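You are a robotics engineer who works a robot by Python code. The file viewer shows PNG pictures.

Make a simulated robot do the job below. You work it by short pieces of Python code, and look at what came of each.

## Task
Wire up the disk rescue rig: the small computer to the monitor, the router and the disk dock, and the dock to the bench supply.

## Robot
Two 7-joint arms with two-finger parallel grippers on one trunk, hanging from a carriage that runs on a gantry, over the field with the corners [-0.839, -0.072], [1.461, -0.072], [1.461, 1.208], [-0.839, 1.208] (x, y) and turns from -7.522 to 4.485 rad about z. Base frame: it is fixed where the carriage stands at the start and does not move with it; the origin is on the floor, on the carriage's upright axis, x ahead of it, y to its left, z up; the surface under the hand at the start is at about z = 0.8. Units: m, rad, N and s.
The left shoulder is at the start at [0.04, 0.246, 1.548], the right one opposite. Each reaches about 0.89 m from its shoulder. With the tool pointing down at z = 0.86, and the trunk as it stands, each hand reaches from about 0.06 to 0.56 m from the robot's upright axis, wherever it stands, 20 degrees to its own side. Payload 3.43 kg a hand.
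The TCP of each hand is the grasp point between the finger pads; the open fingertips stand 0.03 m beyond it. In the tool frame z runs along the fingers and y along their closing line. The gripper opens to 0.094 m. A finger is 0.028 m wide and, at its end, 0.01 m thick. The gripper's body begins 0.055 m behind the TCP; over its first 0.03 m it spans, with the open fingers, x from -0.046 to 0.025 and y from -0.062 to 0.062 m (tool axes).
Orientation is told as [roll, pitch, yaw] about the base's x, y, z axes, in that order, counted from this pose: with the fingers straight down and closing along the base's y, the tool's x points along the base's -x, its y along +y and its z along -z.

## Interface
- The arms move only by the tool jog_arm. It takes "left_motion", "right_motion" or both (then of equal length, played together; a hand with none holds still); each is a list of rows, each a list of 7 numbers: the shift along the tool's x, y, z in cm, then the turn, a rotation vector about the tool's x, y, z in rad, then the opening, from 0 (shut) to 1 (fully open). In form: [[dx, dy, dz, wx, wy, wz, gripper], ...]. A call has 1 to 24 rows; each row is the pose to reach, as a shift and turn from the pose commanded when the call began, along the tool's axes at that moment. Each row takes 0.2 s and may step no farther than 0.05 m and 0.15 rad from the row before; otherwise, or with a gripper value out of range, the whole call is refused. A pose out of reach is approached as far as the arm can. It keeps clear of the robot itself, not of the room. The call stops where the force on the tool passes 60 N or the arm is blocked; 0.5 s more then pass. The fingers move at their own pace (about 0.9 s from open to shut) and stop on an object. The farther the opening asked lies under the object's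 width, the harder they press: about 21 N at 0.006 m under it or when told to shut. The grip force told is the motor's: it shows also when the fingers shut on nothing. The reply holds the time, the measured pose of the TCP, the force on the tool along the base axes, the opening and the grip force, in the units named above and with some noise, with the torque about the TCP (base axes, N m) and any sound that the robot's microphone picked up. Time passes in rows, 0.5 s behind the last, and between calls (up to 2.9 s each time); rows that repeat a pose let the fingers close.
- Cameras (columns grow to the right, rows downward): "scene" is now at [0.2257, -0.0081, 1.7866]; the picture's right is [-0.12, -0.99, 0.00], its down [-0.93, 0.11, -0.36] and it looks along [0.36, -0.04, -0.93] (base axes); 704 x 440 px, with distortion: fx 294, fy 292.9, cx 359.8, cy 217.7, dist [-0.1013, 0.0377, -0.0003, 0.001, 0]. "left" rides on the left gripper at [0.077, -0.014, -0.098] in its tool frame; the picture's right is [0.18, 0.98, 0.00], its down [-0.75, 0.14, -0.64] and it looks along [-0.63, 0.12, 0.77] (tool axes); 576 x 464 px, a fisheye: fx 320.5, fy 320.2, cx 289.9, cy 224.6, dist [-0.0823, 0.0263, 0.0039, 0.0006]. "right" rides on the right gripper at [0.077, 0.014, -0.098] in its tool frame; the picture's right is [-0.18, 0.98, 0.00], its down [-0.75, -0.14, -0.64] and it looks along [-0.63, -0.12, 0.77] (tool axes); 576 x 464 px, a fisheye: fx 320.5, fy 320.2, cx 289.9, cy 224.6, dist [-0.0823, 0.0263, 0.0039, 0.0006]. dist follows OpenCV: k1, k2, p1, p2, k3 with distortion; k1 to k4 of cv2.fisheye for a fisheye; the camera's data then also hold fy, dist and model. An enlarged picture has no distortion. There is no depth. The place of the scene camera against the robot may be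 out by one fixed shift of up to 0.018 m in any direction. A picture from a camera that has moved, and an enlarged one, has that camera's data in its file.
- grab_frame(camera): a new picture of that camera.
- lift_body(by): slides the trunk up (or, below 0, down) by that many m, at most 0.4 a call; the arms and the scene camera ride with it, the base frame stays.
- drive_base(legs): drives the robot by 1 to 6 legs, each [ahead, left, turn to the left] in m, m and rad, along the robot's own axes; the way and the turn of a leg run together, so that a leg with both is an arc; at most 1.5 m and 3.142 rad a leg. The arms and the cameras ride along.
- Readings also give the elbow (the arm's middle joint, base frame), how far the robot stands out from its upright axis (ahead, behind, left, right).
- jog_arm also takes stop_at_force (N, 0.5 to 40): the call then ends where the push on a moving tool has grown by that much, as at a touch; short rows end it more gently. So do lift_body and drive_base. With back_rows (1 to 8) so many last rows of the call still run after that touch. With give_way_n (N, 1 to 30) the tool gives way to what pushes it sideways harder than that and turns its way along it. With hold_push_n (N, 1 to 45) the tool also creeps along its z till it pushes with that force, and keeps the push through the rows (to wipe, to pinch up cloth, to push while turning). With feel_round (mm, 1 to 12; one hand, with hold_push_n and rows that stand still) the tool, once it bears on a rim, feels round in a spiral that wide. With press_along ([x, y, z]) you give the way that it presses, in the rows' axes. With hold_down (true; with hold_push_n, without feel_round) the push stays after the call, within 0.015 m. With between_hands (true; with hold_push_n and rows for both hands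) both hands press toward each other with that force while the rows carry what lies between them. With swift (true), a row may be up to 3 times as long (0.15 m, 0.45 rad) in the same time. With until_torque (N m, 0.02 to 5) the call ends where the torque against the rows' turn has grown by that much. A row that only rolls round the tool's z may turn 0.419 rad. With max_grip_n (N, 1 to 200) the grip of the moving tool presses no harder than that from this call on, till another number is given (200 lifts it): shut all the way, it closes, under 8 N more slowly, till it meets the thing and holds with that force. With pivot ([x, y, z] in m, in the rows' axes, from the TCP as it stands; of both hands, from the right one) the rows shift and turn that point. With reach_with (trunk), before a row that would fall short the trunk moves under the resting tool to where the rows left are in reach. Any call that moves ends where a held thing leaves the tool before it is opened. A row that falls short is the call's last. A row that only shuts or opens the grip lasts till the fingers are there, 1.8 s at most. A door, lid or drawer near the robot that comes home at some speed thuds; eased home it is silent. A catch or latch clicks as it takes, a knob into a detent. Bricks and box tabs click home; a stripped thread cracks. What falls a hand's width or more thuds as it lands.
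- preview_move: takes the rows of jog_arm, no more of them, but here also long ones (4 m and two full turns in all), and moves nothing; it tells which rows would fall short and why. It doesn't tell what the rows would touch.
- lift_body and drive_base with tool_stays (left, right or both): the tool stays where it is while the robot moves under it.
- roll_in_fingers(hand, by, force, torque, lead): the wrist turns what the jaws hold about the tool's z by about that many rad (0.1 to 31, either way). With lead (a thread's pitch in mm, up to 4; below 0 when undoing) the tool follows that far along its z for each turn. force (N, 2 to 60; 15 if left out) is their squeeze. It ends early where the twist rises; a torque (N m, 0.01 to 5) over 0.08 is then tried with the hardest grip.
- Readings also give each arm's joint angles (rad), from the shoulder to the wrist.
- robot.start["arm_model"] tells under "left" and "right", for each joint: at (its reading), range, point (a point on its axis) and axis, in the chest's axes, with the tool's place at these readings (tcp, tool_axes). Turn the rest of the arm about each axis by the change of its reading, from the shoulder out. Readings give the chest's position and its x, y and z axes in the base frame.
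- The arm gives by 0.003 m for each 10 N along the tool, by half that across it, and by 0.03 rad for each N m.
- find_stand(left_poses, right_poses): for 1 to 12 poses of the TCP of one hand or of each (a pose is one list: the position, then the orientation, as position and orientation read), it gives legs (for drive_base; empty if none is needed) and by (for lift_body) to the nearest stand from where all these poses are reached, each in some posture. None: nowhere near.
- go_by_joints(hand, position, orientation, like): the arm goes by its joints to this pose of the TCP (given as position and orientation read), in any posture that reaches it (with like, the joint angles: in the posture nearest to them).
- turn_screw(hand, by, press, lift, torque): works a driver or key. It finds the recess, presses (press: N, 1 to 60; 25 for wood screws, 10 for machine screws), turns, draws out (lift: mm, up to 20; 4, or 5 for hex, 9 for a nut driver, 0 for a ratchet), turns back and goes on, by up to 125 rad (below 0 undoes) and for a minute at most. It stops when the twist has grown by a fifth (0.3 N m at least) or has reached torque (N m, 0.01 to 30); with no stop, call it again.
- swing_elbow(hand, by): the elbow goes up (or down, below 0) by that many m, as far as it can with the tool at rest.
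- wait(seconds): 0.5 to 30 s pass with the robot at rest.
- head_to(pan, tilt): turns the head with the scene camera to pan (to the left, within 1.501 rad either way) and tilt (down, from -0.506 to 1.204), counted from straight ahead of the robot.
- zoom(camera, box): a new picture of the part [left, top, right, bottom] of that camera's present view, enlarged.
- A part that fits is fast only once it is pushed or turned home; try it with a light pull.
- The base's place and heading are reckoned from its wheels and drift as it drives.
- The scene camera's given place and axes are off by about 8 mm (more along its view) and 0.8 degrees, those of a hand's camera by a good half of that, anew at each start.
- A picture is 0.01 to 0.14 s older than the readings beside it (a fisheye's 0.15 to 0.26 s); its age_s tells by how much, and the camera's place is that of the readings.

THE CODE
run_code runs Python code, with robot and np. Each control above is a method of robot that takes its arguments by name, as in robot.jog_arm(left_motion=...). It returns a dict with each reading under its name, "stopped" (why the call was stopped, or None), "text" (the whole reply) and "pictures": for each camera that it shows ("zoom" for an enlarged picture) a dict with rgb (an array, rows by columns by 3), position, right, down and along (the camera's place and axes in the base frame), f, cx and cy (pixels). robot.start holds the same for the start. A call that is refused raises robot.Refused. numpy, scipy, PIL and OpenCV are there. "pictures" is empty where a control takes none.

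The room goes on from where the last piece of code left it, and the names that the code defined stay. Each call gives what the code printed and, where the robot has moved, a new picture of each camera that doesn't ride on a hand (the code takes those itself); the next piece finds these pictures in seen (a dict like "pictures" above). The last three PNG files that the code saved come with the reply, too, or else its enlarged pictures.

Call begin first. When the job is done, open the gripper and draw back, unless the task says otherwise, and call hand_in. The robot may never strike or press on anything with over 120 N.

Request:
begin()

```text
The code runs in /workdir/runs/start0.
time_s: 0.0
left_position: [0.5638, 0.0546, 1.1495]
left_orientation: [0.0, 0.001, 0.001]
left_contact_force: [0.3, -1.0, 0.4]
left_torque: [0.01, -0.01, 0.03]
left_width: 0.0939
left_finger_force: 0.0
left_joint angles: [0.513, -0.171, -0.321, 1.3, 0.054, -1.84, 0.311]
left_elbow: [0.2313, 0.1812, 1.2763]
right_position: [0.3773, -0.3468, 1.0481]
right_orientation: [-0.001, 0.0, 0.0]
right_contact_force: [0.0, 0.9, -0.5]
right_torque: [0.03, -0.02, 0.0]
right_width: 0.0939
right_finger_force: 0.0
right_joint angles: [-0.113, -0.03, 0.281, 1.857, 0.014, -1.738, -0.297]
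right_elbow: [0.0304, -0.2476, 1.2067]
trunk travel left (down, up): [-0.781, 0.0]
robot x, y, heading: [0.001, 0.0043, 0.0]
stands out: [0.612, 0.094, 0.312, 0.408]
chest position: [0.0006, -0.0002, 1.5479]
chest axes: [[1.0, 0.0, 0.0], [0.0, 1.0, 0.0], [0.0, 0.0, 1.0]]
head pan, tilt: [-0.124, 1.201]
at 0 s; pictures: scene
```

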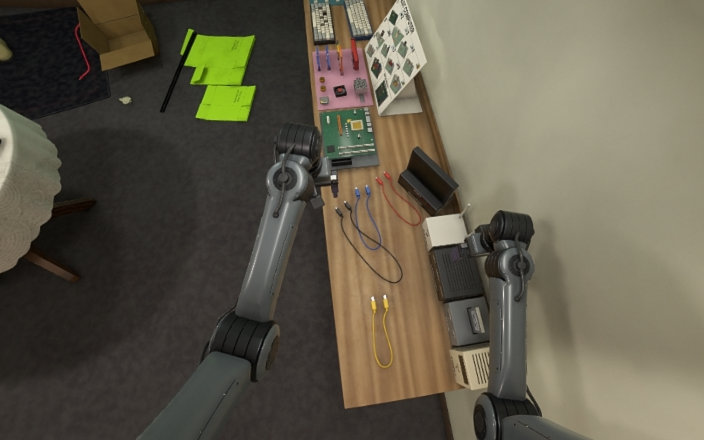

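```python
from PIL import Image
import json
def save(p,name):
    Image.fromarray(p['rgb']).save(name)
print(robot.start.keys())
print(robot.start['arm_model'])
r=robot.zoom(camera='scene',box=[320,140,500,290]); save(r['pictures']['zoom'],'a.png'); print(r['text'])
print({k:v for k,v in r['pictures']['zoom'].items() if k!='rgb'}, r['pictures']['zoom']['rgb'].shape)
r=robot.zoom(camera='scene',box=[330,260,510,410]); save(r['pictures']['zoom'],'b.png')
r=robot.grab_frame(camera='right'); save(r['pictures']['right'],'c.png')
print({k:v for k,v in r['pictures']['right'].items() if k!='rgb'})
```

```text
dict_keys(['stopped', 'text', 'time_s', 'left_position', 'left_orientation', 'left_contact_force', 'left_torque', 'left_width', 'left_finger_force', 'left_joint angles', 'left_elbow', 'right_position', 'right_orientation', 'right_contact_force', 'right_torque', 'right_width', 'right_finger_force', 'right_joint angles', 'right_elbow', 'trunk travel left (down, up)', 'robot x, y, heading', 'stands out', 'chest position', 'chest axes', 'head pan, tilt', 'pictures', 'arm_model'])
{'left': {'at': [0.51365, -0.17157, -0.32166, 1.30062, 0.05358, -1.83993, 0.31119], 'range': [[-1.15192, 2.96706], [-0.40143, 2.56563], [-2.56563, 2.56563], [0.03491, 2.51327], [-1.46608, 1.46608], [-2.00713, 2.00713], [-3.00197, 3.00197]], 'point': [[0.04, 0.1732, 0.0], [0.04, 0.2462, 0.0], [0.0892, 0.2288, -0.0872], [0.2291, 0.1786, -0.2747], [0.4917, 0.0782, -0.2296], [0.5634, 0.0551, -0.2089], [0.5634, 0.0551, -0.2639]], 'axis': [[0.0, -1.0, 0.0], [0.8709, 0.0, 0.4914], [-0.4842, 0.1707, 0.8581], [-0.3549, -0.9348, -0.0142], [-0.2532, 0.0814, 0.964], [-0.3061, -0.952, 0.0], [-0.0001, 0.0, 1.0]], 'slides': [False, False, False, False, False, False, False], 'tcp': [0.5634, 0.0551, -0.3989], 'tool_axes':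 [[-1.0, 0.0, -0.0001], [0.0, 1.0, 0.0], [0.0001, 0.0, -1.0]]}, 'right': {'at': [-0.1138, -0.03037, 0.28047, 1.85668, 0.01484, -1.73887, -0.29653], 'range': [[-1.15192, 2.96706], [-0.40143, 2.56563], [-2.56563, 2.56563], [0.03491, 2.51327], [-1.46608, 1.46608], [-2.00713, 2.00713], [-3.00197, 3.00197]], 'point': [[0.04, -0.1732, 0.0], [0.04, -0.2462, 0.0], [0.0285, -0.2431, -0.1009], [0.0313, -0.2445, -0.3401], [0.3044, -0.3236, -0.3236], [0.3781, -0.3462, -0.3105], [0.3781, -0.3462, -0.3655]], 'axis': [[0.0, -1.0, 0.0], [-0.9935, 0.0, 0.1136], [-0.1136, 0.0304, -0.9931], [-0.2784, -0.9605, 0.0025], [0.16, -0.0489, -0.9859], [-0.2923, -0.9563, 0.0], [0.0, 0.0, -1.0]], 'slides': [False, False, False, False, False, False, False], 'tcp': [0.3781, -0.3462, -0.5005], 'tool_axes': [[-1.0, 0.0001, 0.0], [0.0001, 1.0, 0.0], [0.0, 0.0, -1.0]]}}
2.86 times; it has an f, cx and cy of its own
{'position': array([ 0.2257, -0.0081,  1.7866]), 'right': array([-0.1228, -0.9924,  0.    ]), 'down': array([-0.925 ,  0.1144, -0.3624]), 'along': array([ 0.3596, -0.0445, -0.932 ]), 'f': 839.4, 'cx': 203.8, 'cy': 228.6, 'age_s': 0.12} (442, 704, 3)
{'position': array([ 0.3016, -0.3319,  1.1446]), 'right': array([ 1.839e-01,  9.830e-01, -4.000e-04]), 'down': array([ 0.754 , -0.1408,  0.6416]), 'along': array([ 0.6306, -0.1182, -0.767 ]), 'f': 320.5, 'cx': 289.9, 'cy': 224.6, 'fy': 320.2, 'dist': array([-0.0823,  0.0263,  0.0039,  0.0006]), 'model': 'fisheye', 'age_s': 0.167}
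at 0 s; pictures: a.png, b.png, c.png
```

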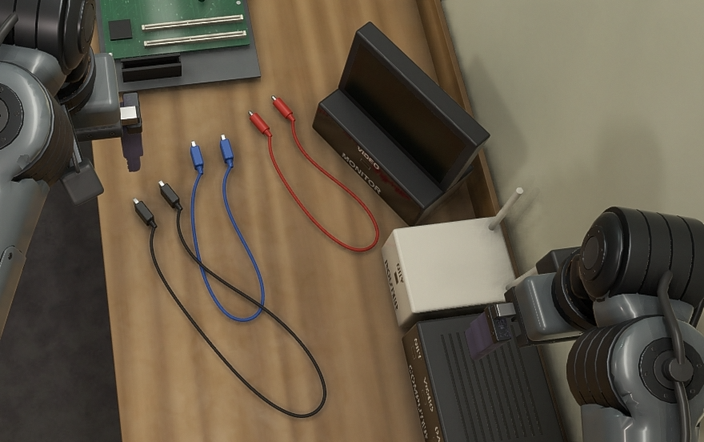

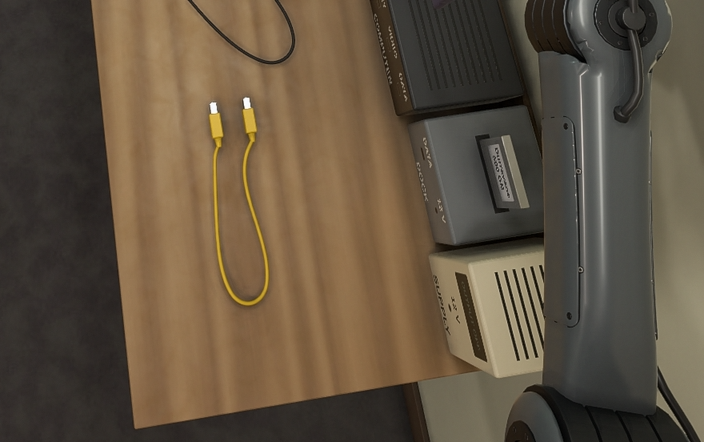

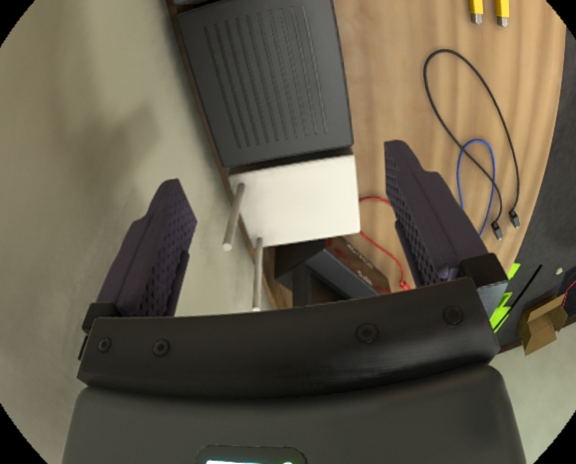

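```python
import cv2
from scipy.spatial.transform import Rotation as Rot
np.set_printoptions(precision=4,suppress=True,linewidth=150)
R0=np.diag([-1.,1,-1])
def rpy2R(o): return Rot.from_euler('xyz',o).as_matrix()@R0
def R2rpy(R): return Rot.from_matrix(R@R0).as_euler('xyz')
def Kof(p): return np.array([[p['f'],0,p['cx']],[0,p.get('fy',p['f']),p['cy']],[0,0,1.]])
def Rc(p):
    M=np.stack([p['right'],p['down'],p['along']],1).astype(float)
    u,s,vt=np.linalg.svd(M); return u@vt
def undist(p,uv):
    uv=np.array(uv,float).reshape(-1,1,2)
    if p.get('model')=='fisheye': n=cv2.fisheye.undistortPoints(uv,Kof(p),np.array(p['dist'],float))
    elif 'dist' in p: n=cv2.undistortPointsIter(uv,Kof(p),np.array(p['dist'],float),None,None,(3,50,1e-9))
    else: n=(uv-[p['cx'],p['cy']])/p['f']
    return n.reshape(-1,2)
def ray(p,uv):
    n=undist(p,uv)[0]; d=Rc(p)@np.array([n[0],n[1],1.]); return np.array(p['position'],float),d/np.linalg.norm(d)
def onz(p,uv,z):
    o,d=ray(p,uv); return o+d*(z-o[2])/d[2]
def onplane(p,uv,p0,n):
    o,d=ray(p,uv); return o+d*np.dot(np.array(p0)-o,n)/np.dot(d,n)
def proj(p,X):
    X=np.array(X,float).reshape(-1,3); c=(X-p['position'])@Rc(p)
    if p.get('model')=='fisheye': return cv2.fisheye.distortPoints((c[:,:2]/c[:,2:]).reshape(-1,1,2),Kof(p),np.array(p['dist'],float)).reshape(-1,2)
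    if 'dist' in p: return cv2.projectPoints(c,np.zeros(3),np.zeros(3),Kof(p),np.array(p['dist'],float))[0].reshape(-1,2)
    return c[:,:2]/c[:,2:]*p['f']+[p['cx'],p['cy']]
def tri(obs):
    A=np.zeros((3,3));b=np.zeros(3);rs=[ray(p,uv) for p,uv in obs]
    for o,d in rs:
        M=np.eye(3)-np.outer(d,d);A+=M;b+=M@o
    X=np.linalg.solve(A,b)
    return X,[round(float(np.linalg.norm(np.cross(X-o,d)))*1000,2) for o,d in rs]
S0=robot.start['pictures']['scene']
for n,uv in dict(corner_fl=(345,408),corner_bk=(462,388),edge=(318,200),yplug1=(374,305),yplug2=(386,302),blk1=(339,212),blk2=(348,206),blu1=(358,193),blu2=(368,190),red1=(380,181),red2=(390,178),mon1=(398,180),mon2=(432,215),rou1=(423,225),rou2=(429,252),comp2=(440,302),dock2=(450,348),sup2=(458,385)).items():
    print(n,onz(S0,uv,0.8))
```

```text
corner_fl [0.0082 0.0634 0.8   ]
corner_bk [ 0.0153 -0.2944  0.8   ]
edge [0.6953 0.0895 0.8   ]
yplug1 [ 0.2971 -0.0634  0.8   ]
yplug2 [ 0.3017 -0.1036  0.8   ]
blk1 [0.6378 0.017  0.8   ]
blk2 [ 0.6574 -0.018   0.8   ]
blu1 [ 0.7056 -0.0607  0.8   ]
blu2 [ 0.7134 -0.0993  0.8   ]
red1 [ 0.7457 -0.1496  0.8   ]
red2 [ 0.754  -0.1894  0.8   ]
mon1 [ 0.7418 -0.2183  0.8   ]
mon2 [ 0.5847 -0.3168  0.8   ]
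rou1 [ 0.5506 -0.2763  0.8   ]
rou2 [ 0.4499 -0.2774  0.8   ]
comp2 [ 0.2783 -0.2797  0.8   ]
dock2 [ 0.1339 -0.2821  0.8   ]
sup2 [ 0.0253 -0.2841  0.8   ]
at 0 s; pictures: none, as the robot has not moved
```

```python
r=robot.drive_base(legs=[[0,0.45,0],[0.42,0,0],[0,0,-np.pi/2]])
print(r['text'])
r=robot.head_to(pan=0,tilt=1.0)
print(r['text'])
```

```text
time_s: 8.6
left_position: [0.488, -0.1142, 1.149]
left_orientation: [0.002, 0.0, -1.558]
left_contact_force: [-0.5, -0.2, 0.4]
left_torque: [-0.02, 0.0, 0.02]
left_width: 0.0939
left_finger_force: 0.1
left_joint angles: [0.515, -0.171, -0.323, 1.3, 0.054, -1.84, 0.312]
left_elbow: [0.6049, 0.2244, 1.2709]
right_position: [0.0844, 0.0649, 1.0469]
right_orientation: [0.0, -0.001, -1.556]
right_contact_force: [-0.7, -0.5, 0.6]
right_torque: [0.04, -0.03, 0.01]
right_width: 0.0939
right_finger_force: 0.1
right_joint angles: [-0.113, -0.031, 0.281, 1.857, 0.014, -1.738, -0.298]
right_elbow: [0.1812, 0.4132, 1.2093]
trunk travel left (down, up): [-0.781, 0.0]
robot x, y, heading: [0.424, 0.4489, -1.556]
stands out: [0.612, 0.094, 0.312, 0.408]
chest position: [0.4246, 0.4481, 1.5476]
chest axes: [[0.0146, -0.9999, 0.0], [0.9999, 0.0146, -0.0001], [0.0001, 0.0, 1.0]]
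head pan, tilt: [-0.124, 1.201]
time_s: 9.7
left_position: [0.4884, -0.1141, 1.149]
left_orientation: [0.001, 0.0, -1.556]
left_contact_force: [0.1, -0.3, -0.2]
left_torque: [0.0, 0.0, 0.02]
left_width: 0.0939
left_finger_force: 0.2
left_joint angles: [0.513, -0.171, -0.321, 1.3, 0.054, -1.84, 0.311]
left_elbow: [0.6049, 0.2244, 1.2709]
right_position: [0.0848, 0.0647, 1.0468]
right_orientation: [-0.001, 0.001, -1.554]
right_contact_force: [-0.9, 0.4, 0.0]
right_torque: [0.0, -0.01, -0.02]
right_width: 0.0939
right_finger_force: 0.0
right_joint angles: [-0.113, -0.03, 0.281, 1.857, 0.016, -1.738, -0.297]
right_elbow: [0.1812, 0.4132, 1.2093]
trunk travel left (down, up): [-0.781, 0.0]
robot x, y, heading: [0.424, 0.4488, -1.555]
stands out: [0.612, 0.094, 0.312, 0.408]
chest position: [0.4246, 0.448, 1.5476]
chest axes: [[0.0154, -0.9999, 0.0], [0.9999, 0.0154, 0.0], [0.0, 0.0, 1.0]]
head pan, tilt: [0.002, 1.002]
at 10 s; pictures: scene
```

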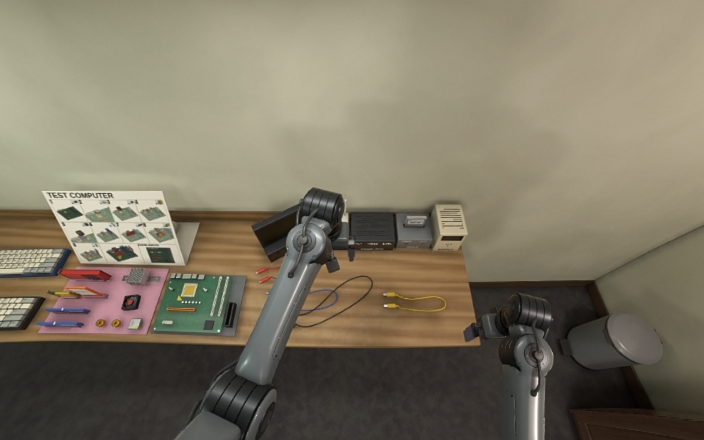

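```python
last=r
GR={'left':1.0,'right':1.0}
def upd(r):
    global last
    if 'left_position' in r: last=r
    return r
def pose(h,r=None):
    r=r or last
    return np.array(r[h+'_position'],float),rpy2R(r[h+'_orientation'])
def brief(h,r=None):
    r=r or last
    print(h,'t',r['time_s'],'p',np.array(r[h+'_position']),'o',np.array(r[h+'_orientation']),'F',r[h+'_contact_force'],'T',r[h+'_torque'],'w',r[h+'_width'],'g',r[h+'_finger_force'],'stop',r['stopped'])
    for l in r['text'].split('\n'):
        if ':' not in l or not any(l.startswith(k) for k in ['time_s','left_','right_','trunk travel','robot x','stands out','chest ','head pan']): print('   >>',l)
def mkrows(p0,Ra,p1,Rb,g,step=0.03,astep=0.12,nmin=1):
    dp=Ra.T@(np.array(p1)-p0); rv=Rot.from_matrix(Ra.T@Rb).as_rotvec()
    n=max(nmin,int(np.ceil(np.linalg.norm(dp)/step)),int(np.ceil(np.linalg.norm(rv)/astep)))
    return [list(dp*100*k/n)+list(rv*k/n)+[g] for k in range(1,n+1)]
def jog(h,rows,**kw):
    rows=[[float(v) for v in row] for row in rows]
    r=upd(robot.jog_arm(**{h+'_motion':rows},**kw)); GR[h]=rows[-1][6]; return r
def move(h,p1=None,R1=None,g=None,step=0.03,astep=0.12,hold=0,show=True,**kw):
    p0,Ra=pose(h)
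    p1=p0 if p1 is None else np.array(p1,float); R1=Ra if R1 is None else R1
    g=GR[h] if g is None else g
    while True:
        p0,Ra=pose(h)
        rows=mkrows(p0,Ra,p1,R1,g,step,astep)
        done=len(rows)+hold<=24
        rows=rows+[rows[-1]]*hold if done else rows[:min(20,len(rows)-1)]
        r=jog(h,rows,**kw)
        if done or r['stopped']: break
    if show: brief(h)
    return r
def prev(h,p1,R1):
    p0,Ra=pose(h); rows=mkrows(p0,Ra,p1,R1,GR[h],0.06,0.25)
    print(robot.preview_move(**{h+'_motion':[[float(v) for v in x] for x in rows]})['text'])
def grab(c,name=None):
    p=robot.grab_frame(camera=c)['pictures'][c]
    if name: save(p,name)
    return p
def zoom(c,box,name=None):
    p=robot.zoom(camera=c,box=[int(b) for b in box])['pictures']['zoom']
    if name: save(p,name)
    return p
Rdown=lambda yaw: rpy2R([0,0,yaw])
move('left',[0.78,0.08,1.15],Rdown(-np.pi/2))
move('right',[0.06,0.08,1.15],Rdown(-np.pi/2))
r=upd(robot.lift_body(by=-0.25,tool_stays='both')); print(r['text'])
r=upd(robot.head_to(pan=0,tilt=0.95))
z1=zoom('scene',[200,170,360,290],'a.png')
z2=zoom('scene',[340,170,520,290],'b.png')
```

```text
left t 11.5 p [ 0.5709 -0.0585  1.1495] o [-0.001 -0.002 -1.556] F [0.3, -0.5, -0.1] T [-0.01, 0.01, 0.0] w 0.0939 g 0.1 stop None
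   >> left hand out of reach, approached as far as the arm can: row 4 (row 4: the arm would meet the robot's body; short by 0.017 m and 0.0 rad)
   >> left joints allow a turn about the tool's z of: [0.0, -3.142]
right t 12.0 p [0.0832 0.0658 1.0509] o [-0.001  0.001 -1.554] F [-0.1, 0.2, -0.6] T [-0.03, 0.0, 0.04] w 0.0939 g 0.0 stop None
   >> right hand out of reach, approached as far as the arm can: row 1 (row 1: the arm would meet the robot's body; short by 0.023 m and 0.0 rad)
   >> right joints allow a turn about the tool's z of: [4.014, -2.793]
time_s: 12.4
left_position: [0.5707, -0.0587, 1.1494]
left_orientation: [0.001, 0.0, -1.556]
left_contact_force: [-0.2, 0.3, -0.1]
left_torque: [-0.03, 0.01, 0.02]
left_width: 0.0939
left_finger_force: 0.1
left_joint angles: [0.305, -0.178, -0.033, 1.62, -0.424, -1.967, 0.48]
left_elbow: [0.6109, 0.2812, 1.2381]
left hand out of reach, approached as far as the arm can: row 1
right_position: [0.0833, 0.0658, 1.0508]
right_orientation: [-0.001, 0.001, -1.554]
right_contact_force: [0.5, -0.9, 0.1]
right_torque: [0.0, 0.0, 0.03]
right_width: 0.0939
right_finger_force: 0.0
right_joint angles: [-0.113, -0.031, 0.284, 1.869, 0.014, -1.752, -0.3]
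right_elbow: [0.1809, 0.4112, 1.2062]
trunk travel left (down, up): [-0.78, 0.001]
robot x, y, heading: [0.424, 0.4488, -1.555]
stands out: [0.561, 0.094, 0.313, 0.409]
chest position: [0.4233, 0.4482, 1.5476]
chest axes: [[0.0154, -0.9999, 0.0], [0.9999, 0.0154, 0.0], [0.0, 0.0, 1.0]]
head pan, tilt: [0.002, 1.002]
at 13 s; pictures: scene, a.png, b.png
```

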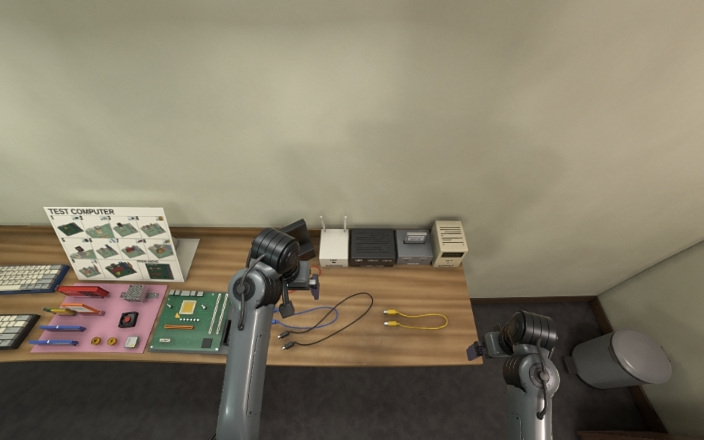

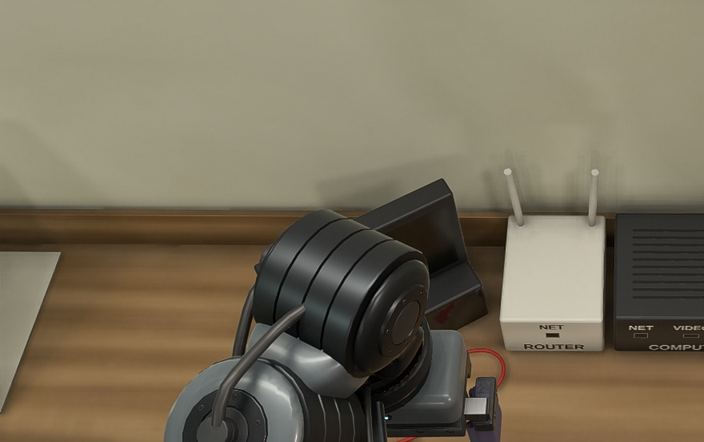

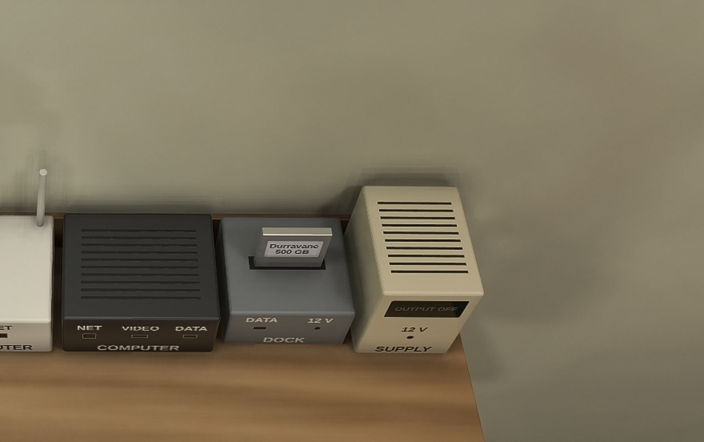

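```python
def Rt(yaw,tilt): return rpy2R([0,-tilt,yaw])
prev('left',[0.48,-0.10,0.95],Rt(-np.pi/2,0.4))
move('left',[0.48,-0.10,0.95],Rt(-np.pi/2,0.4))
print(last['text'])
p=grab('left','a.png')
```

```text
every row is in reach
left t 15.7 p [ 0.4804 -0.0991  0.9509] o [ 0.    -0.402 -1.577] F [-0.7, 0.1, -0.1] T [0.0, -0.01, 0.03] w 0.0939 g 0.2 stop None
   >> left joints allow a turn about the tool's z of: [5.934, -1.222]
time_s: 15.7
left_position: [0.4804, -0.0991, 0.9509]
left_orientation: [0.0, -0.402, -1.577]
left_contact_force: [-0.7, 0.1, -0.1]
left_torque: [0.0, -0.01, 0.03]
left_width: 0.0939
left_finger_force: 0.2
left_joint angles: [0.405, 0.063, -0.759, 1.051, -0.101, -1.004, 0.824]
left_elbow: [0.6722, 0.256, 1.2429]
right_position: [0.0832, 0.0659, 1.0508]
right_orientation: [-0.001, 0.001, -1.554]
right_contact_force: [0.0, -0.5, 0.3]
right_torque: [0.01, -0.02, -0.03]
right_width: 0.0939
right_finger_force: 0.1
right_joint angles: [-0.113, -0.031, 0.284, 1.871, 0.014, -1.752, -0.3]
right_elbow: [0.1809, 0.4112, 1.2062]
left joints allow a turn about the tool's z of: [5.934, -1.222]
trunk travel left (down, up): [-0.78, 0.001]
robot x, y, heading: [0.424, 0.4489, -1.555]
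stands out: [0.574, 0.094, 0.328, 0.409]
chest position: [0.4233, 0.4483, 1.5473]
chest axes: [[0.0154, -0.9999, 0.0], [0.9999, 0.0154, 0.0], [0.0, 0.0, 1.0]]
head pan, tilt: [0.002, 0.949]
at 16 s; pictures: scene, a.png
```

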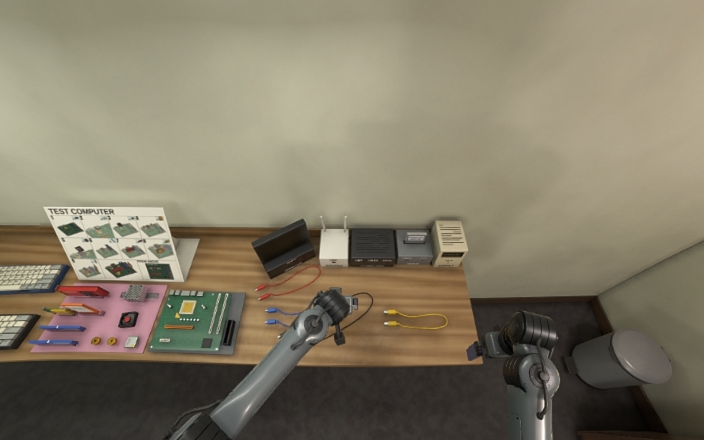

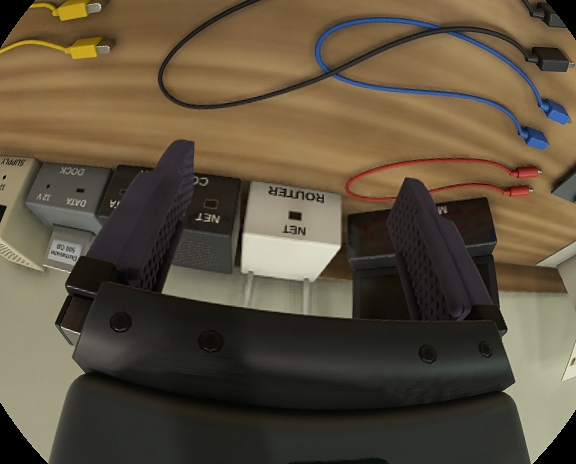

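```python
L1=p
za=zoom('left',[170,160,350,280],'a.png')
zb=zoom('left',[470,0,576,210],'b.png')
zc=zoom('left',[40,0,140,70],'c.png')
print({k:v for k,v in za.items() if k!='rgb'},za['rgb'].shape)
print({k:v for k,v in L1.items() if k!='rgb'})
```

```text
{'position': array([0.4661, 0.0103, 1.0088]), 'right': array([ 0.9841,  0.1626, -0.071 ]), 'down': array([ 0.1374, -0.4447,  0.885 ]), 'along': array([ 0.1124, -0.8808, -0.4601]), 'f': 962.8, 'cx': 389.6, 'cy': 303.3, 'age_s': 0.197} (576, 576, 3)
{'position': array([0.4661, 0.0103, 1.0088]), 'right': array([ 0.9841,  0.1626, -0.071 ]), 'down': array([ 0.1374, -0.4447,  0.885 ]), 'along': array([ 0.1124, -0.8808, -0.4601]), 'f': 320.5, 'cx': 289.9, 'cy': 224.6, 'fy': 320.2, 'dist': array([-0.0823,  0.0263,  0.0039,  0.0006]), 'model': 'fisheye', 'age_s': 0.197}
at 16 s; pictures: a.png, b.png, c.png
```

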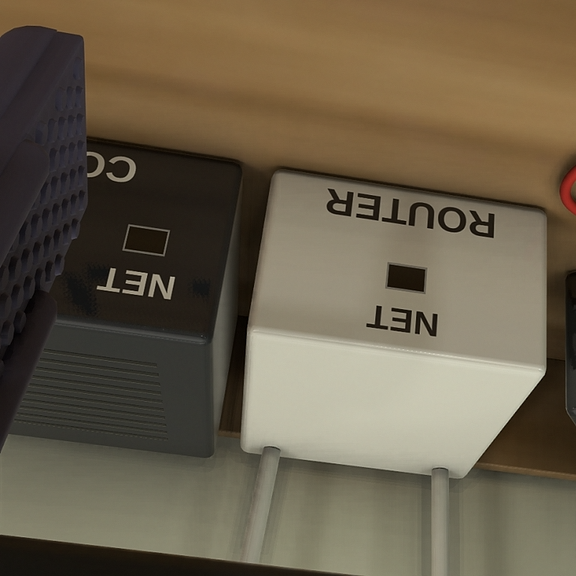

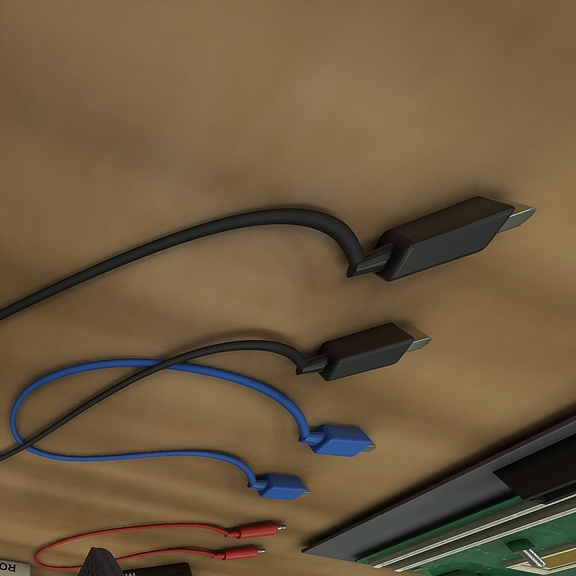

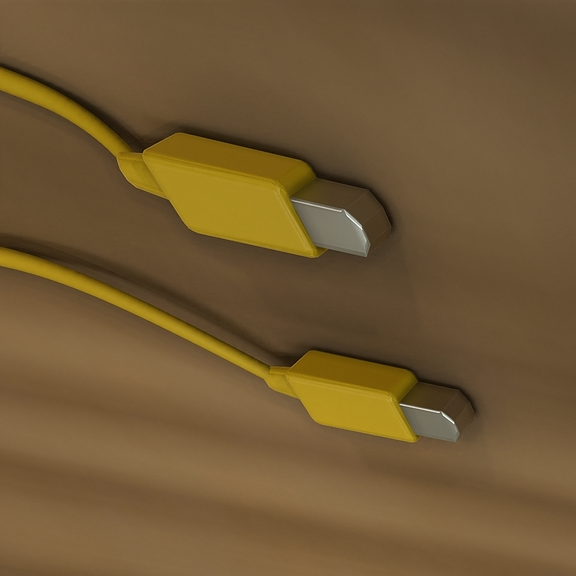

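```python
prev('right',[0.2,-0.10,0.95],Rt(-np.pi/2,0.4))
move('right',[0.2,-0.10,0.95],Rt(-np.pi/2,0.4))
move('left',[0.66,-0.08,0.97],Rt(-np.pi/2,0.4))
r=upd(robot.drive_base(legs=[[0.15,0.0,0]],tool_stays='both')); brief('left'); brief('right')
r=upd(robot.lift_body(by=-0.12,tool_stays='both')); print(r['text'])
r=upd(robot.head_to(pan=0,tilt=1.15))
p=grab('right','a.png');p=grab('left','b.png')
```

```text
every row is in reach
right t 17.8 p [ 0.1992 -0.1015  0.9519] o [ 0.003 -0.401 -1.574] F [0.2, -0.3, -0.4] T [0.0, -0.02, 0.0] w 0.0939 g 0.1 stop None
   >> right joints allow a turn about the tool's z of: [0.524, -5.585]
left t 19.7 p [ 0.6599 -0.0813  0.97  ] o [ 0.    -0.402 -1.57 ] F [0.1, -0.1, 0.2] T [0.01, -0.01, -0.01] w 0.0939 g 0.0 stop None
   >> left joints allow a turn about the tool's z of: [5.585, -2.094]
left t 23.5 p [ 0.66   -0.081   0.9698] o [ 0.002 -0.402 -1.57 ] F [0.5, -0.7, 0.2] T [0.0, 0.04, 0.0] w 0.0939 g 0.1 stop None
right t 23.5 p [ 0.1996 -0.1017  0.952 ] o [ 0.001 -0.401 -1.575] F [0.2, -0.2, -0.1] T [0.02, 0.03, 0.01] w 0.0939 g 0.1 stop None
time_s: 26.0
left_position: [0.6601, -0.0809, 0.9699]
left_orientation: [0.002, -0.402, -1.57]
left_contact_force: [0.3, -0.6, -0.7]
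left_torque: [-0.03, -0.02, -0.02]
left_width: 0.0939
left_finger_force: 0.1
left_joint angles: [-0.272, 0.194, 0.009, 2.112, -0.853, -1.358, 0.942]
left_elbow: [0.7368, 0.3206, 1.1004]
right_position: [0.1997, -0.1014, 0.9523]
right_orientation: [0.002, -0.402, -1.576]
right_contact_force: [-0.6, -0.1, -0.6]
right_torque: [0.01, 0.02, 0.03]
right_width: 0.0939
right_finger_force: 0.2
right_joint angles: [-0.321, 0.023, -0.105, 2.065, 0.25, -1.335, -0.133]
right_elbow: [0.1785, 0.332, 1.0955]
trunk travel left (down, up): [-0.66, 0.121]
robot x, y, heading: [0.4267, 0.2997, -1.552]
stands out: [0.421, 0.1, 0.37, 0.307]
chest position: [0.4259, 0.2984, 1.4278]
chest axes: [[0.0154, -0.9999, 0.0], [0.9999, 0.0154, 0.0], [0.0, 0.0, 1.0]]
head pan, tilt: [0.002, 0.949]
at 27 s; pictures: scene, a.png, b.png
```

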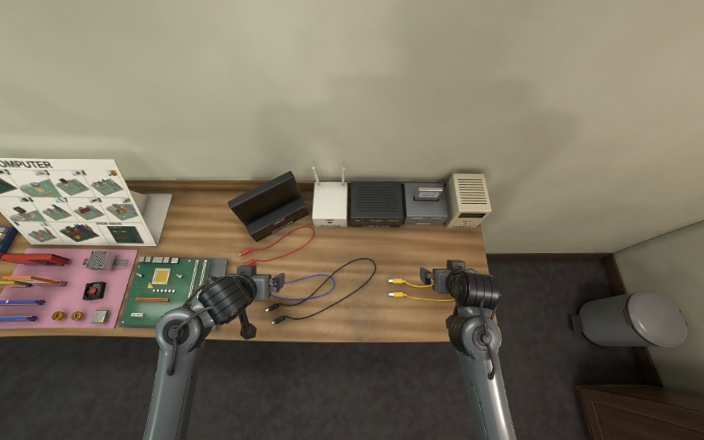

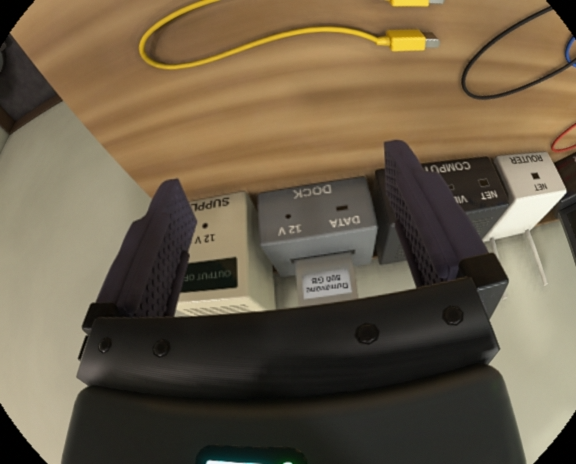

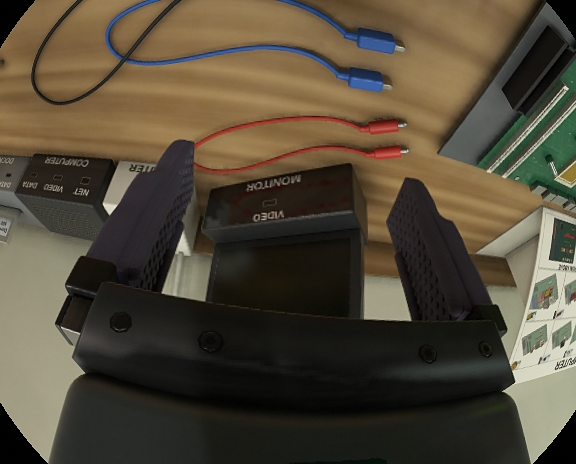

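```python
for i in range(3):
    p=grab('right'); print(p['position'],p['along'])
def zat(c,X,half,name=None):
    p=grab(c); u,v=proj(p,X)[0]
    H,W=p['rgb'].shape[:2]
    u=np.clip(u,half,W-half); v=np.clip(v,half,H-half)
    return zoom(c,[round(u-half),round(v-half),round(u+half),round(v+half)],name)
T=np.array([0.365,-0.28,0.84])
CAL={'right':[],'left':[]}
Y=-np.pi/2
poses=[([0.36,-0.13,0.95],[0,-0.3,Y]),([0.36,-0.17,0.92],[0,0.0,Y]),([0.36,-0.12,0.93],[0,-0.6,Y]),
([0.27,-0.16,0.94],[0,-0.3,Y+0.6]),([0.43,-0.16,0.94],[0,-0.3,Y-0.5]),([0.36,-0.15,0.94],[0.35,-0.3,Y]),([0.36,-0.15,0.94],[-0.35,-0.3,Y]),([0.30,-0.10,0.98],[0,-0.2,Y+0.2])]
for P,o in poses:
    move('right',P,rpy2R(o),hold=2)
    z=zat('right',T,100); CAL['right'].append((z,pose('right'),grab('right')))
def mosaic(ims,name,cols=4,s=0.6):
    ims=[cv2.resize(i,None,fx=s,fy=s,interpolation=cv2.INTER_AREA) for i in ims]
    while len(ims)%cols: ims.append(np.zeros_like(ims[0]))
    Image.fromarray(np.vstack([np.hstack(ims[k:k+cols]) for k in range(0,len(ims),cols)])).save(name)
mosaic([c[0]['rgb'] for c in CAL['right']],'a.png')
```

```text
[0.2148 0.0075 1.0125] [-0.1192 -0.8806 -0.4587]
[0.2148 0.0075 1.0125] [-0.1192 -0.8806 -0.4587]
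[0.2148 0.0075 1.0125] [-0.1192 -0.8806 -0.4587]
right t 29.0 p [ 0.3593 -0.131   0.9508] o [ 0.003 -0.305 -1.574] F [-0.2, 0.3, -0.1] T [0.01, 0.0, -0.01] w 0.0939 g 0.0 stop None
   >> right joints allow a turn about the tool's z of: [3.665, -4.887]
right t 30.3 p [ 0.361  -0.1688  0.9193] o [-0.002  0.007 -1.572] F [0.7, 0.1, 0.2] T [-0.01, -0.02, -0.06] w 0.0939 g 0.1 stop None
   >> right joints allow a turn about the tool's z of: [3.665, -4.538]
right t 32.4 p [ 0.3592 -0.1203  0.93  ] o [ 0.    -0.6   -1.565] F [-0.6, -1.1, 0.1] T [0.02, 0.02, 0.02] w 0.0939 g 0.1 stop None
   >> right joints allow a turn about the tool's z of: [1.745, -6.283]
right t 34.0 p [ 0.2692 -0.1612  0.9381] o [ 0.004 -0.301 -0.973] F [-0.3, -0.2, 0.3] T [-0.02, 0.02, 0.0] w 0.0939 g 0.1 stop None
   >> right joints allow a turn about the tool's z of: [2.269, -4.538]
right t 36.6 p [ 0.431  -0.158   0.9421] o [-0.004 -0.309 -2.074] F [0.1, -0.6, 0.1] T [0.02, -0.01, 0.02] w 0.0939 g 0.1 stop None
   >> right joints allow a turn about the tool's z of: [2.793, -5.585]
right t 39.4 p [ 0.3605 -0.1519  0.939 ] o [ 0.354 -0.299 -1.566] F [0.3, 0.0, 0.0] T [-0.01, 0.0, 0.0] w 0.0939 g 0.1 stop None
   >> right joints allow a turn about the tool's z of: [0.175, -5.76]
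right t 41.0 p [ 0.3599 -0.1489  0.939 ] o [-0.349 -0.3   -1.578] F [-0.6, 0.5, -0.4] T [0.0, 0.0, 0.01] w 0.0939 g 0.1 stop None
   >> right joints allow a turn about the tool's z of: [2.967, -1.222]
right t 42.5 p [ 0.2997 -0.0993  0.9807] o [ 0.002 -0.198 -1.368] F [0.7, -0.1, 1.0] T [0.01, 0.0, 0.0] w 0.0939 g 0.0 stop None
   >> right joints allow a turn about the tool's z of: [3.491, -1.047]
at 43 s; pictures: scene, a.png
```

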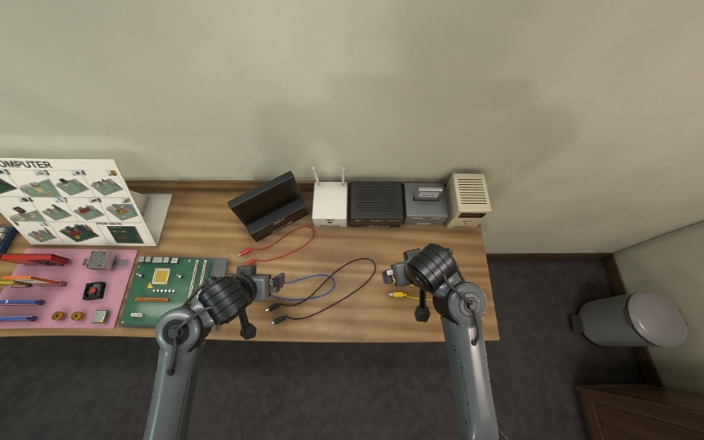

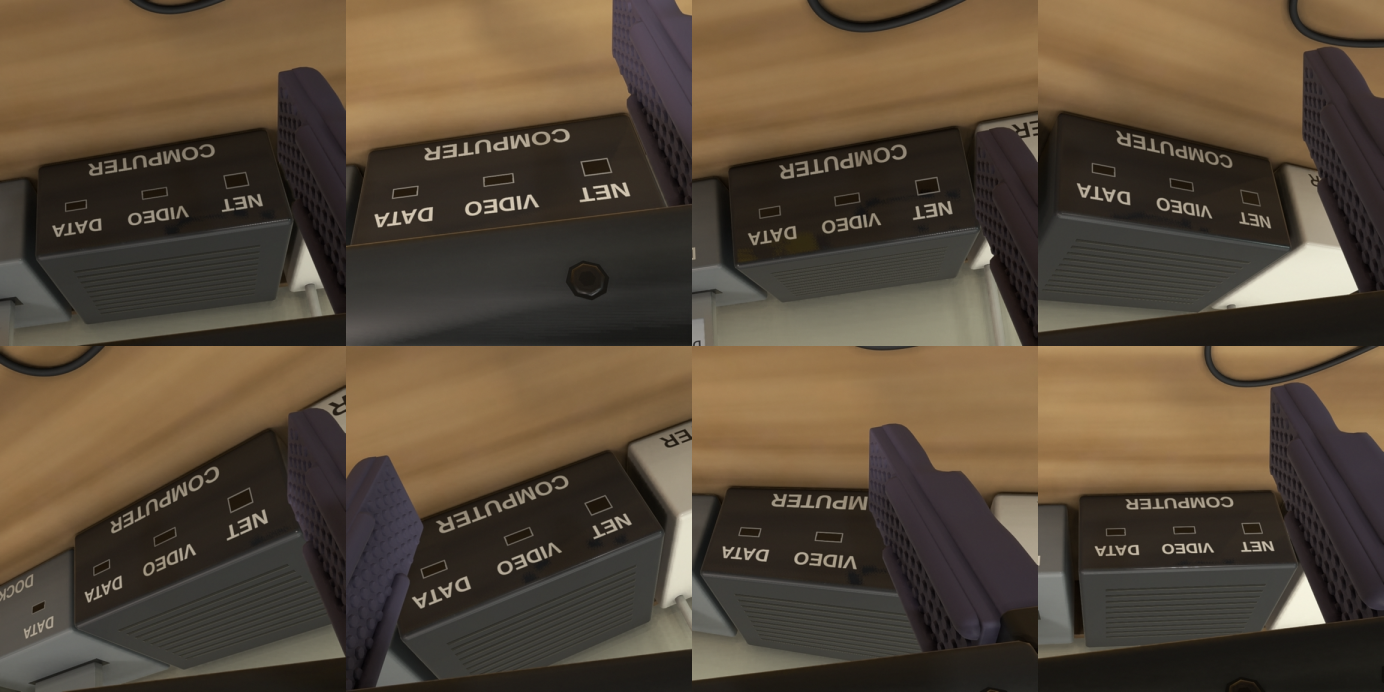

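```python
def brief(h,r=None):
    r=r or last
    print(h,'t',r['time_s'],'p',np.array(r[h+'_position']),'o',np.array(r[h+'_orientation']),'F',r[h+'_contact_force'],'T',r[h+'_torque'],'w',r[h+'_width'],'g',r[h+'_finger_force'],'stop',r['stopped'])
    for l in r['text'].split('\n'):
        if 'joints allow' in l: continue
        if ':' not in l or not any(l.startswith(k) for k in ['time_s','left_','right_','trunk travel','robot x','stands out','chest ','head pan']): print('   >>',l)
for z,(P,R),f in CAL['right']:
    print(R.T@(z['position']-P), Rot.from_matrix(R.T@Rc(z)).as_rotvec())
move('right',[0.08,-0.08,0.97],Rt(Y,0.3))
poses=[([0.39,-0.13,0.95],[0,-0.3,Y]),([0.39,-0.16,0.92],[0,-0.05,Y]),([0.39,-0.12,0.93],[0,-0.6,Y]),
([0.33,-0.16,0.94],[0,-0.3,Y+0.4]),([0.47,-0.16,0.94],[0,-0.3,Y-0.6]),([0.39,-0.15,0.94],[0.3,-0.3,Y]),([0.36,-0.15,0.94],[-0.35,-0.3,Y]),([0.42,-0.10,0.98],[0,-0.2,Y-0.2])]
for P,o in poses:
    move('left',P,rpy2R(o),hold=2)
    z=zat('left',T,100); CAL['left'].append((z,pose('left'),grab('left')))
mosaic([c[0]['rgb'] for c in CAL['left']],'a.png')
```

```text
[ 0.077   0.015  -0.0977] [-0.505  -0.6095  1.6757]
[ 0.0755  0.0149 -0.0975] [-0.5047 -0.6065  1.6757]
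[ 0.0776  0.0154 -0.0983] [-0.504  -0.6094  1.6768]
[ 0.0768  0.0159 -0.0992] [-0.5065 -0.6111  1.6759]
[ 0.0775  0.0141 -0.0976] [-0.506  -0.6063  1.675 ]
[ 0.0775  0.0157 -0.0978] [-0.5033 -0.61    1.6758]
[ 0.0773  0.0147 -0.0976] [-0.507  -0.6096  1.6758]
[ 0.0765  0.0146 -0.0983] [-0.5067 -0.6118  1.6755]
right t 45.7 p [ 0.0798 -0.0813  0.9704] o [ 0.001 -0.297 -1.561] F [0.0, 0.6, -0.1] T [-0.01, 0.03, -0.03] w 0.0939 g 0.0 stop None
left t 48.3 p [ 0.3898 -0.1277  0.9494] o [-0.004 -0.301 -1.567] F [-0.2, 0.0, -0.1] T [0.02, 0.02, 0.02] w 0.0939 g 0.0 stop None
left t 50.1 p [ 0.3901 -0.1622  0.9199] o [ 0.006 -0.047 -1.574] F [0.6, -0.4, 0.1] T [-0.02, 0.03, 0.0] w 0.0939 g 0.0 stop None
left t 51.9 p [ 0.3894 -0.1198  0.9305] o [-0.003 -0.604 -1.568] F [-0.3, 0.2, -0.8] T [0.01, 0.01, 0.0] w 0.0939 g 0.1 stop None
left t 53.4 p [ 0.3312 -0.1594  0.9401] o [-0.001 -0.292 -1.175] F [-0.2, 0.0, 0.1] T [-0.01, 0.01, 0.02] w 0.0939 g 0.0 stop None
left t 55.7 p [ 0.4695 -0.1597  0.9397] o [ 0.006 -0.308 -2.17 ] F [-0.3, 0.1, 0.3] T [0.01, 0.0, 0.0] w 0.0939 g 0.0 stop None
left t 57.7 p [ 0.389  -0.1507  0.9415] o [ 0.305 -0.295 -1.572] F [0.3, 0.4, -0.1] T [-0.03, 0.05, -0.01] w 0.0939 g 0.0 stop None
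left t 59.4 p [ 0.3613 -0.1496  0.9406] o [-0.353 -0.304 -1.571] F [0.5, -0.2, 0.3] T [-0.01, -0.01, -0.02] w 0.0939 g 0.1 stop None
left t 60.8 p [ 0.4192 -0.1003  0.9803] o [-0.002 -0.198 -1.77 ] F [0.1, -0.7, -0.6] T [-0.02, 0.02, 0.0] w 0.0939 g 0.1 stop None
at 61 s; pictures: scene, a.png
```

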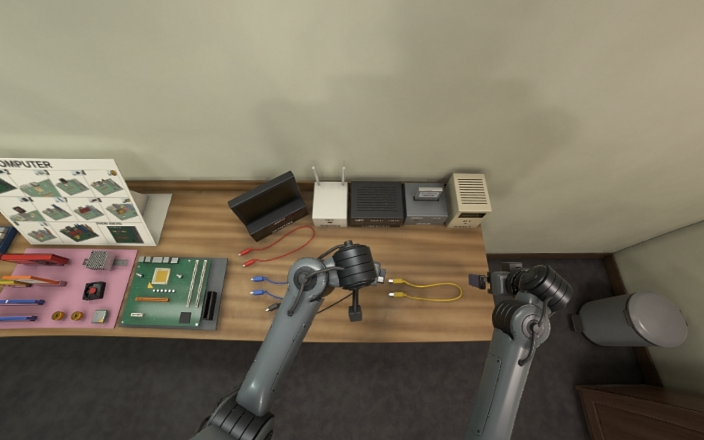

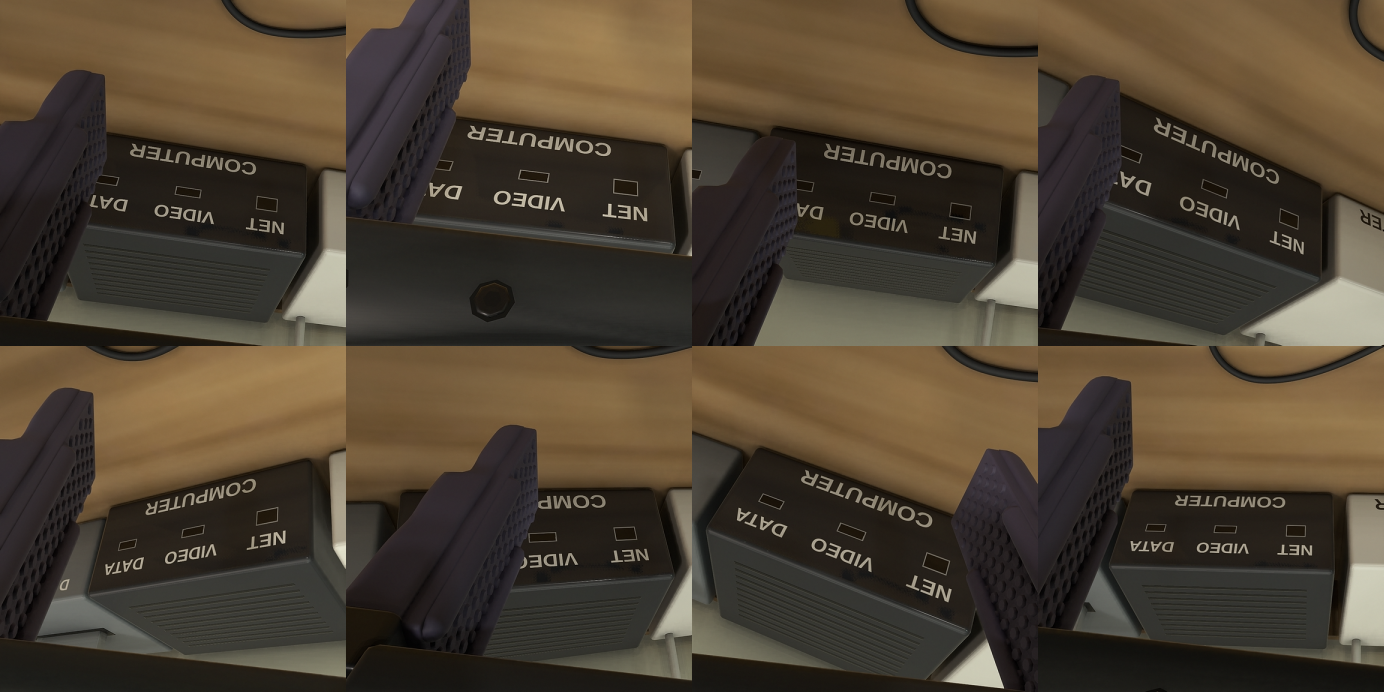

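```python
def rect(p,O,ex,ey,w,h,res):
    # picture of plane; O centre, ex right, ey down, size w,h in m, res m/px
    W,H=int(round(w/res)),int(round(h/res))
    u,v=np.meshgrid((np.arange(W)-(W-1)/2)*res,(np.arange(H)-(H-1)/2)*res)
    X=np.array(O)+u[...,None]*np.array(ex)+v[...,None]*np.array(ey)
    uv=proj(p,X.reshape(-1,3)).reshape(H,W,2).astype(np.float32)
    return cv2.remap(p['rgb'],uv[...,0],uv[...,1],cv2.INTER_CUBIC),X
# rough: VIDEO port centre in mosaic coords
vr=[(155,193),(498,180),(847,199),(1181,185),(165,536),(518,536),(829,537),(1184,530)]
vl=[(188,191),(534,176),(882,198),(1214,188),(193,531),(542,537),(851,532),(1225,529)]
def unm(uv): return ((uv[0]%346)/0.6,(uv[1]%346)/0.6)
for h,vv in (('right',vr),('left',vl)):
    print(h,tri([(c[0],unm(v)) for c,v in zip(CAL[h],vv)]))
Xr=tri([(c[0],unm(v)) for c,v in zip(CAL['right'],vr)])[0]
ims=[rect(c[0],Xr,[-1,0,0],[0,0,-1],0.18,0.09,0.0004)[0] for h in ('right','left') for c in CAL[h]]
mosaic(ims,'a.png',cols=4,s=0.8)
```

```text
right (array([ 0.3576, -0.2914,  0.841 ]), [0.42, 1.7, 0.38, 0.65, 2.16, 0.8, 0.54, 0.9])
left (array([ 0.3646, -0.2921,  0.8399]), [1.42, 1.52, 1.64, 2.31, 1.24, 2.89, 0.79, 1.0])
at 61 s; pictures: a.png
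```

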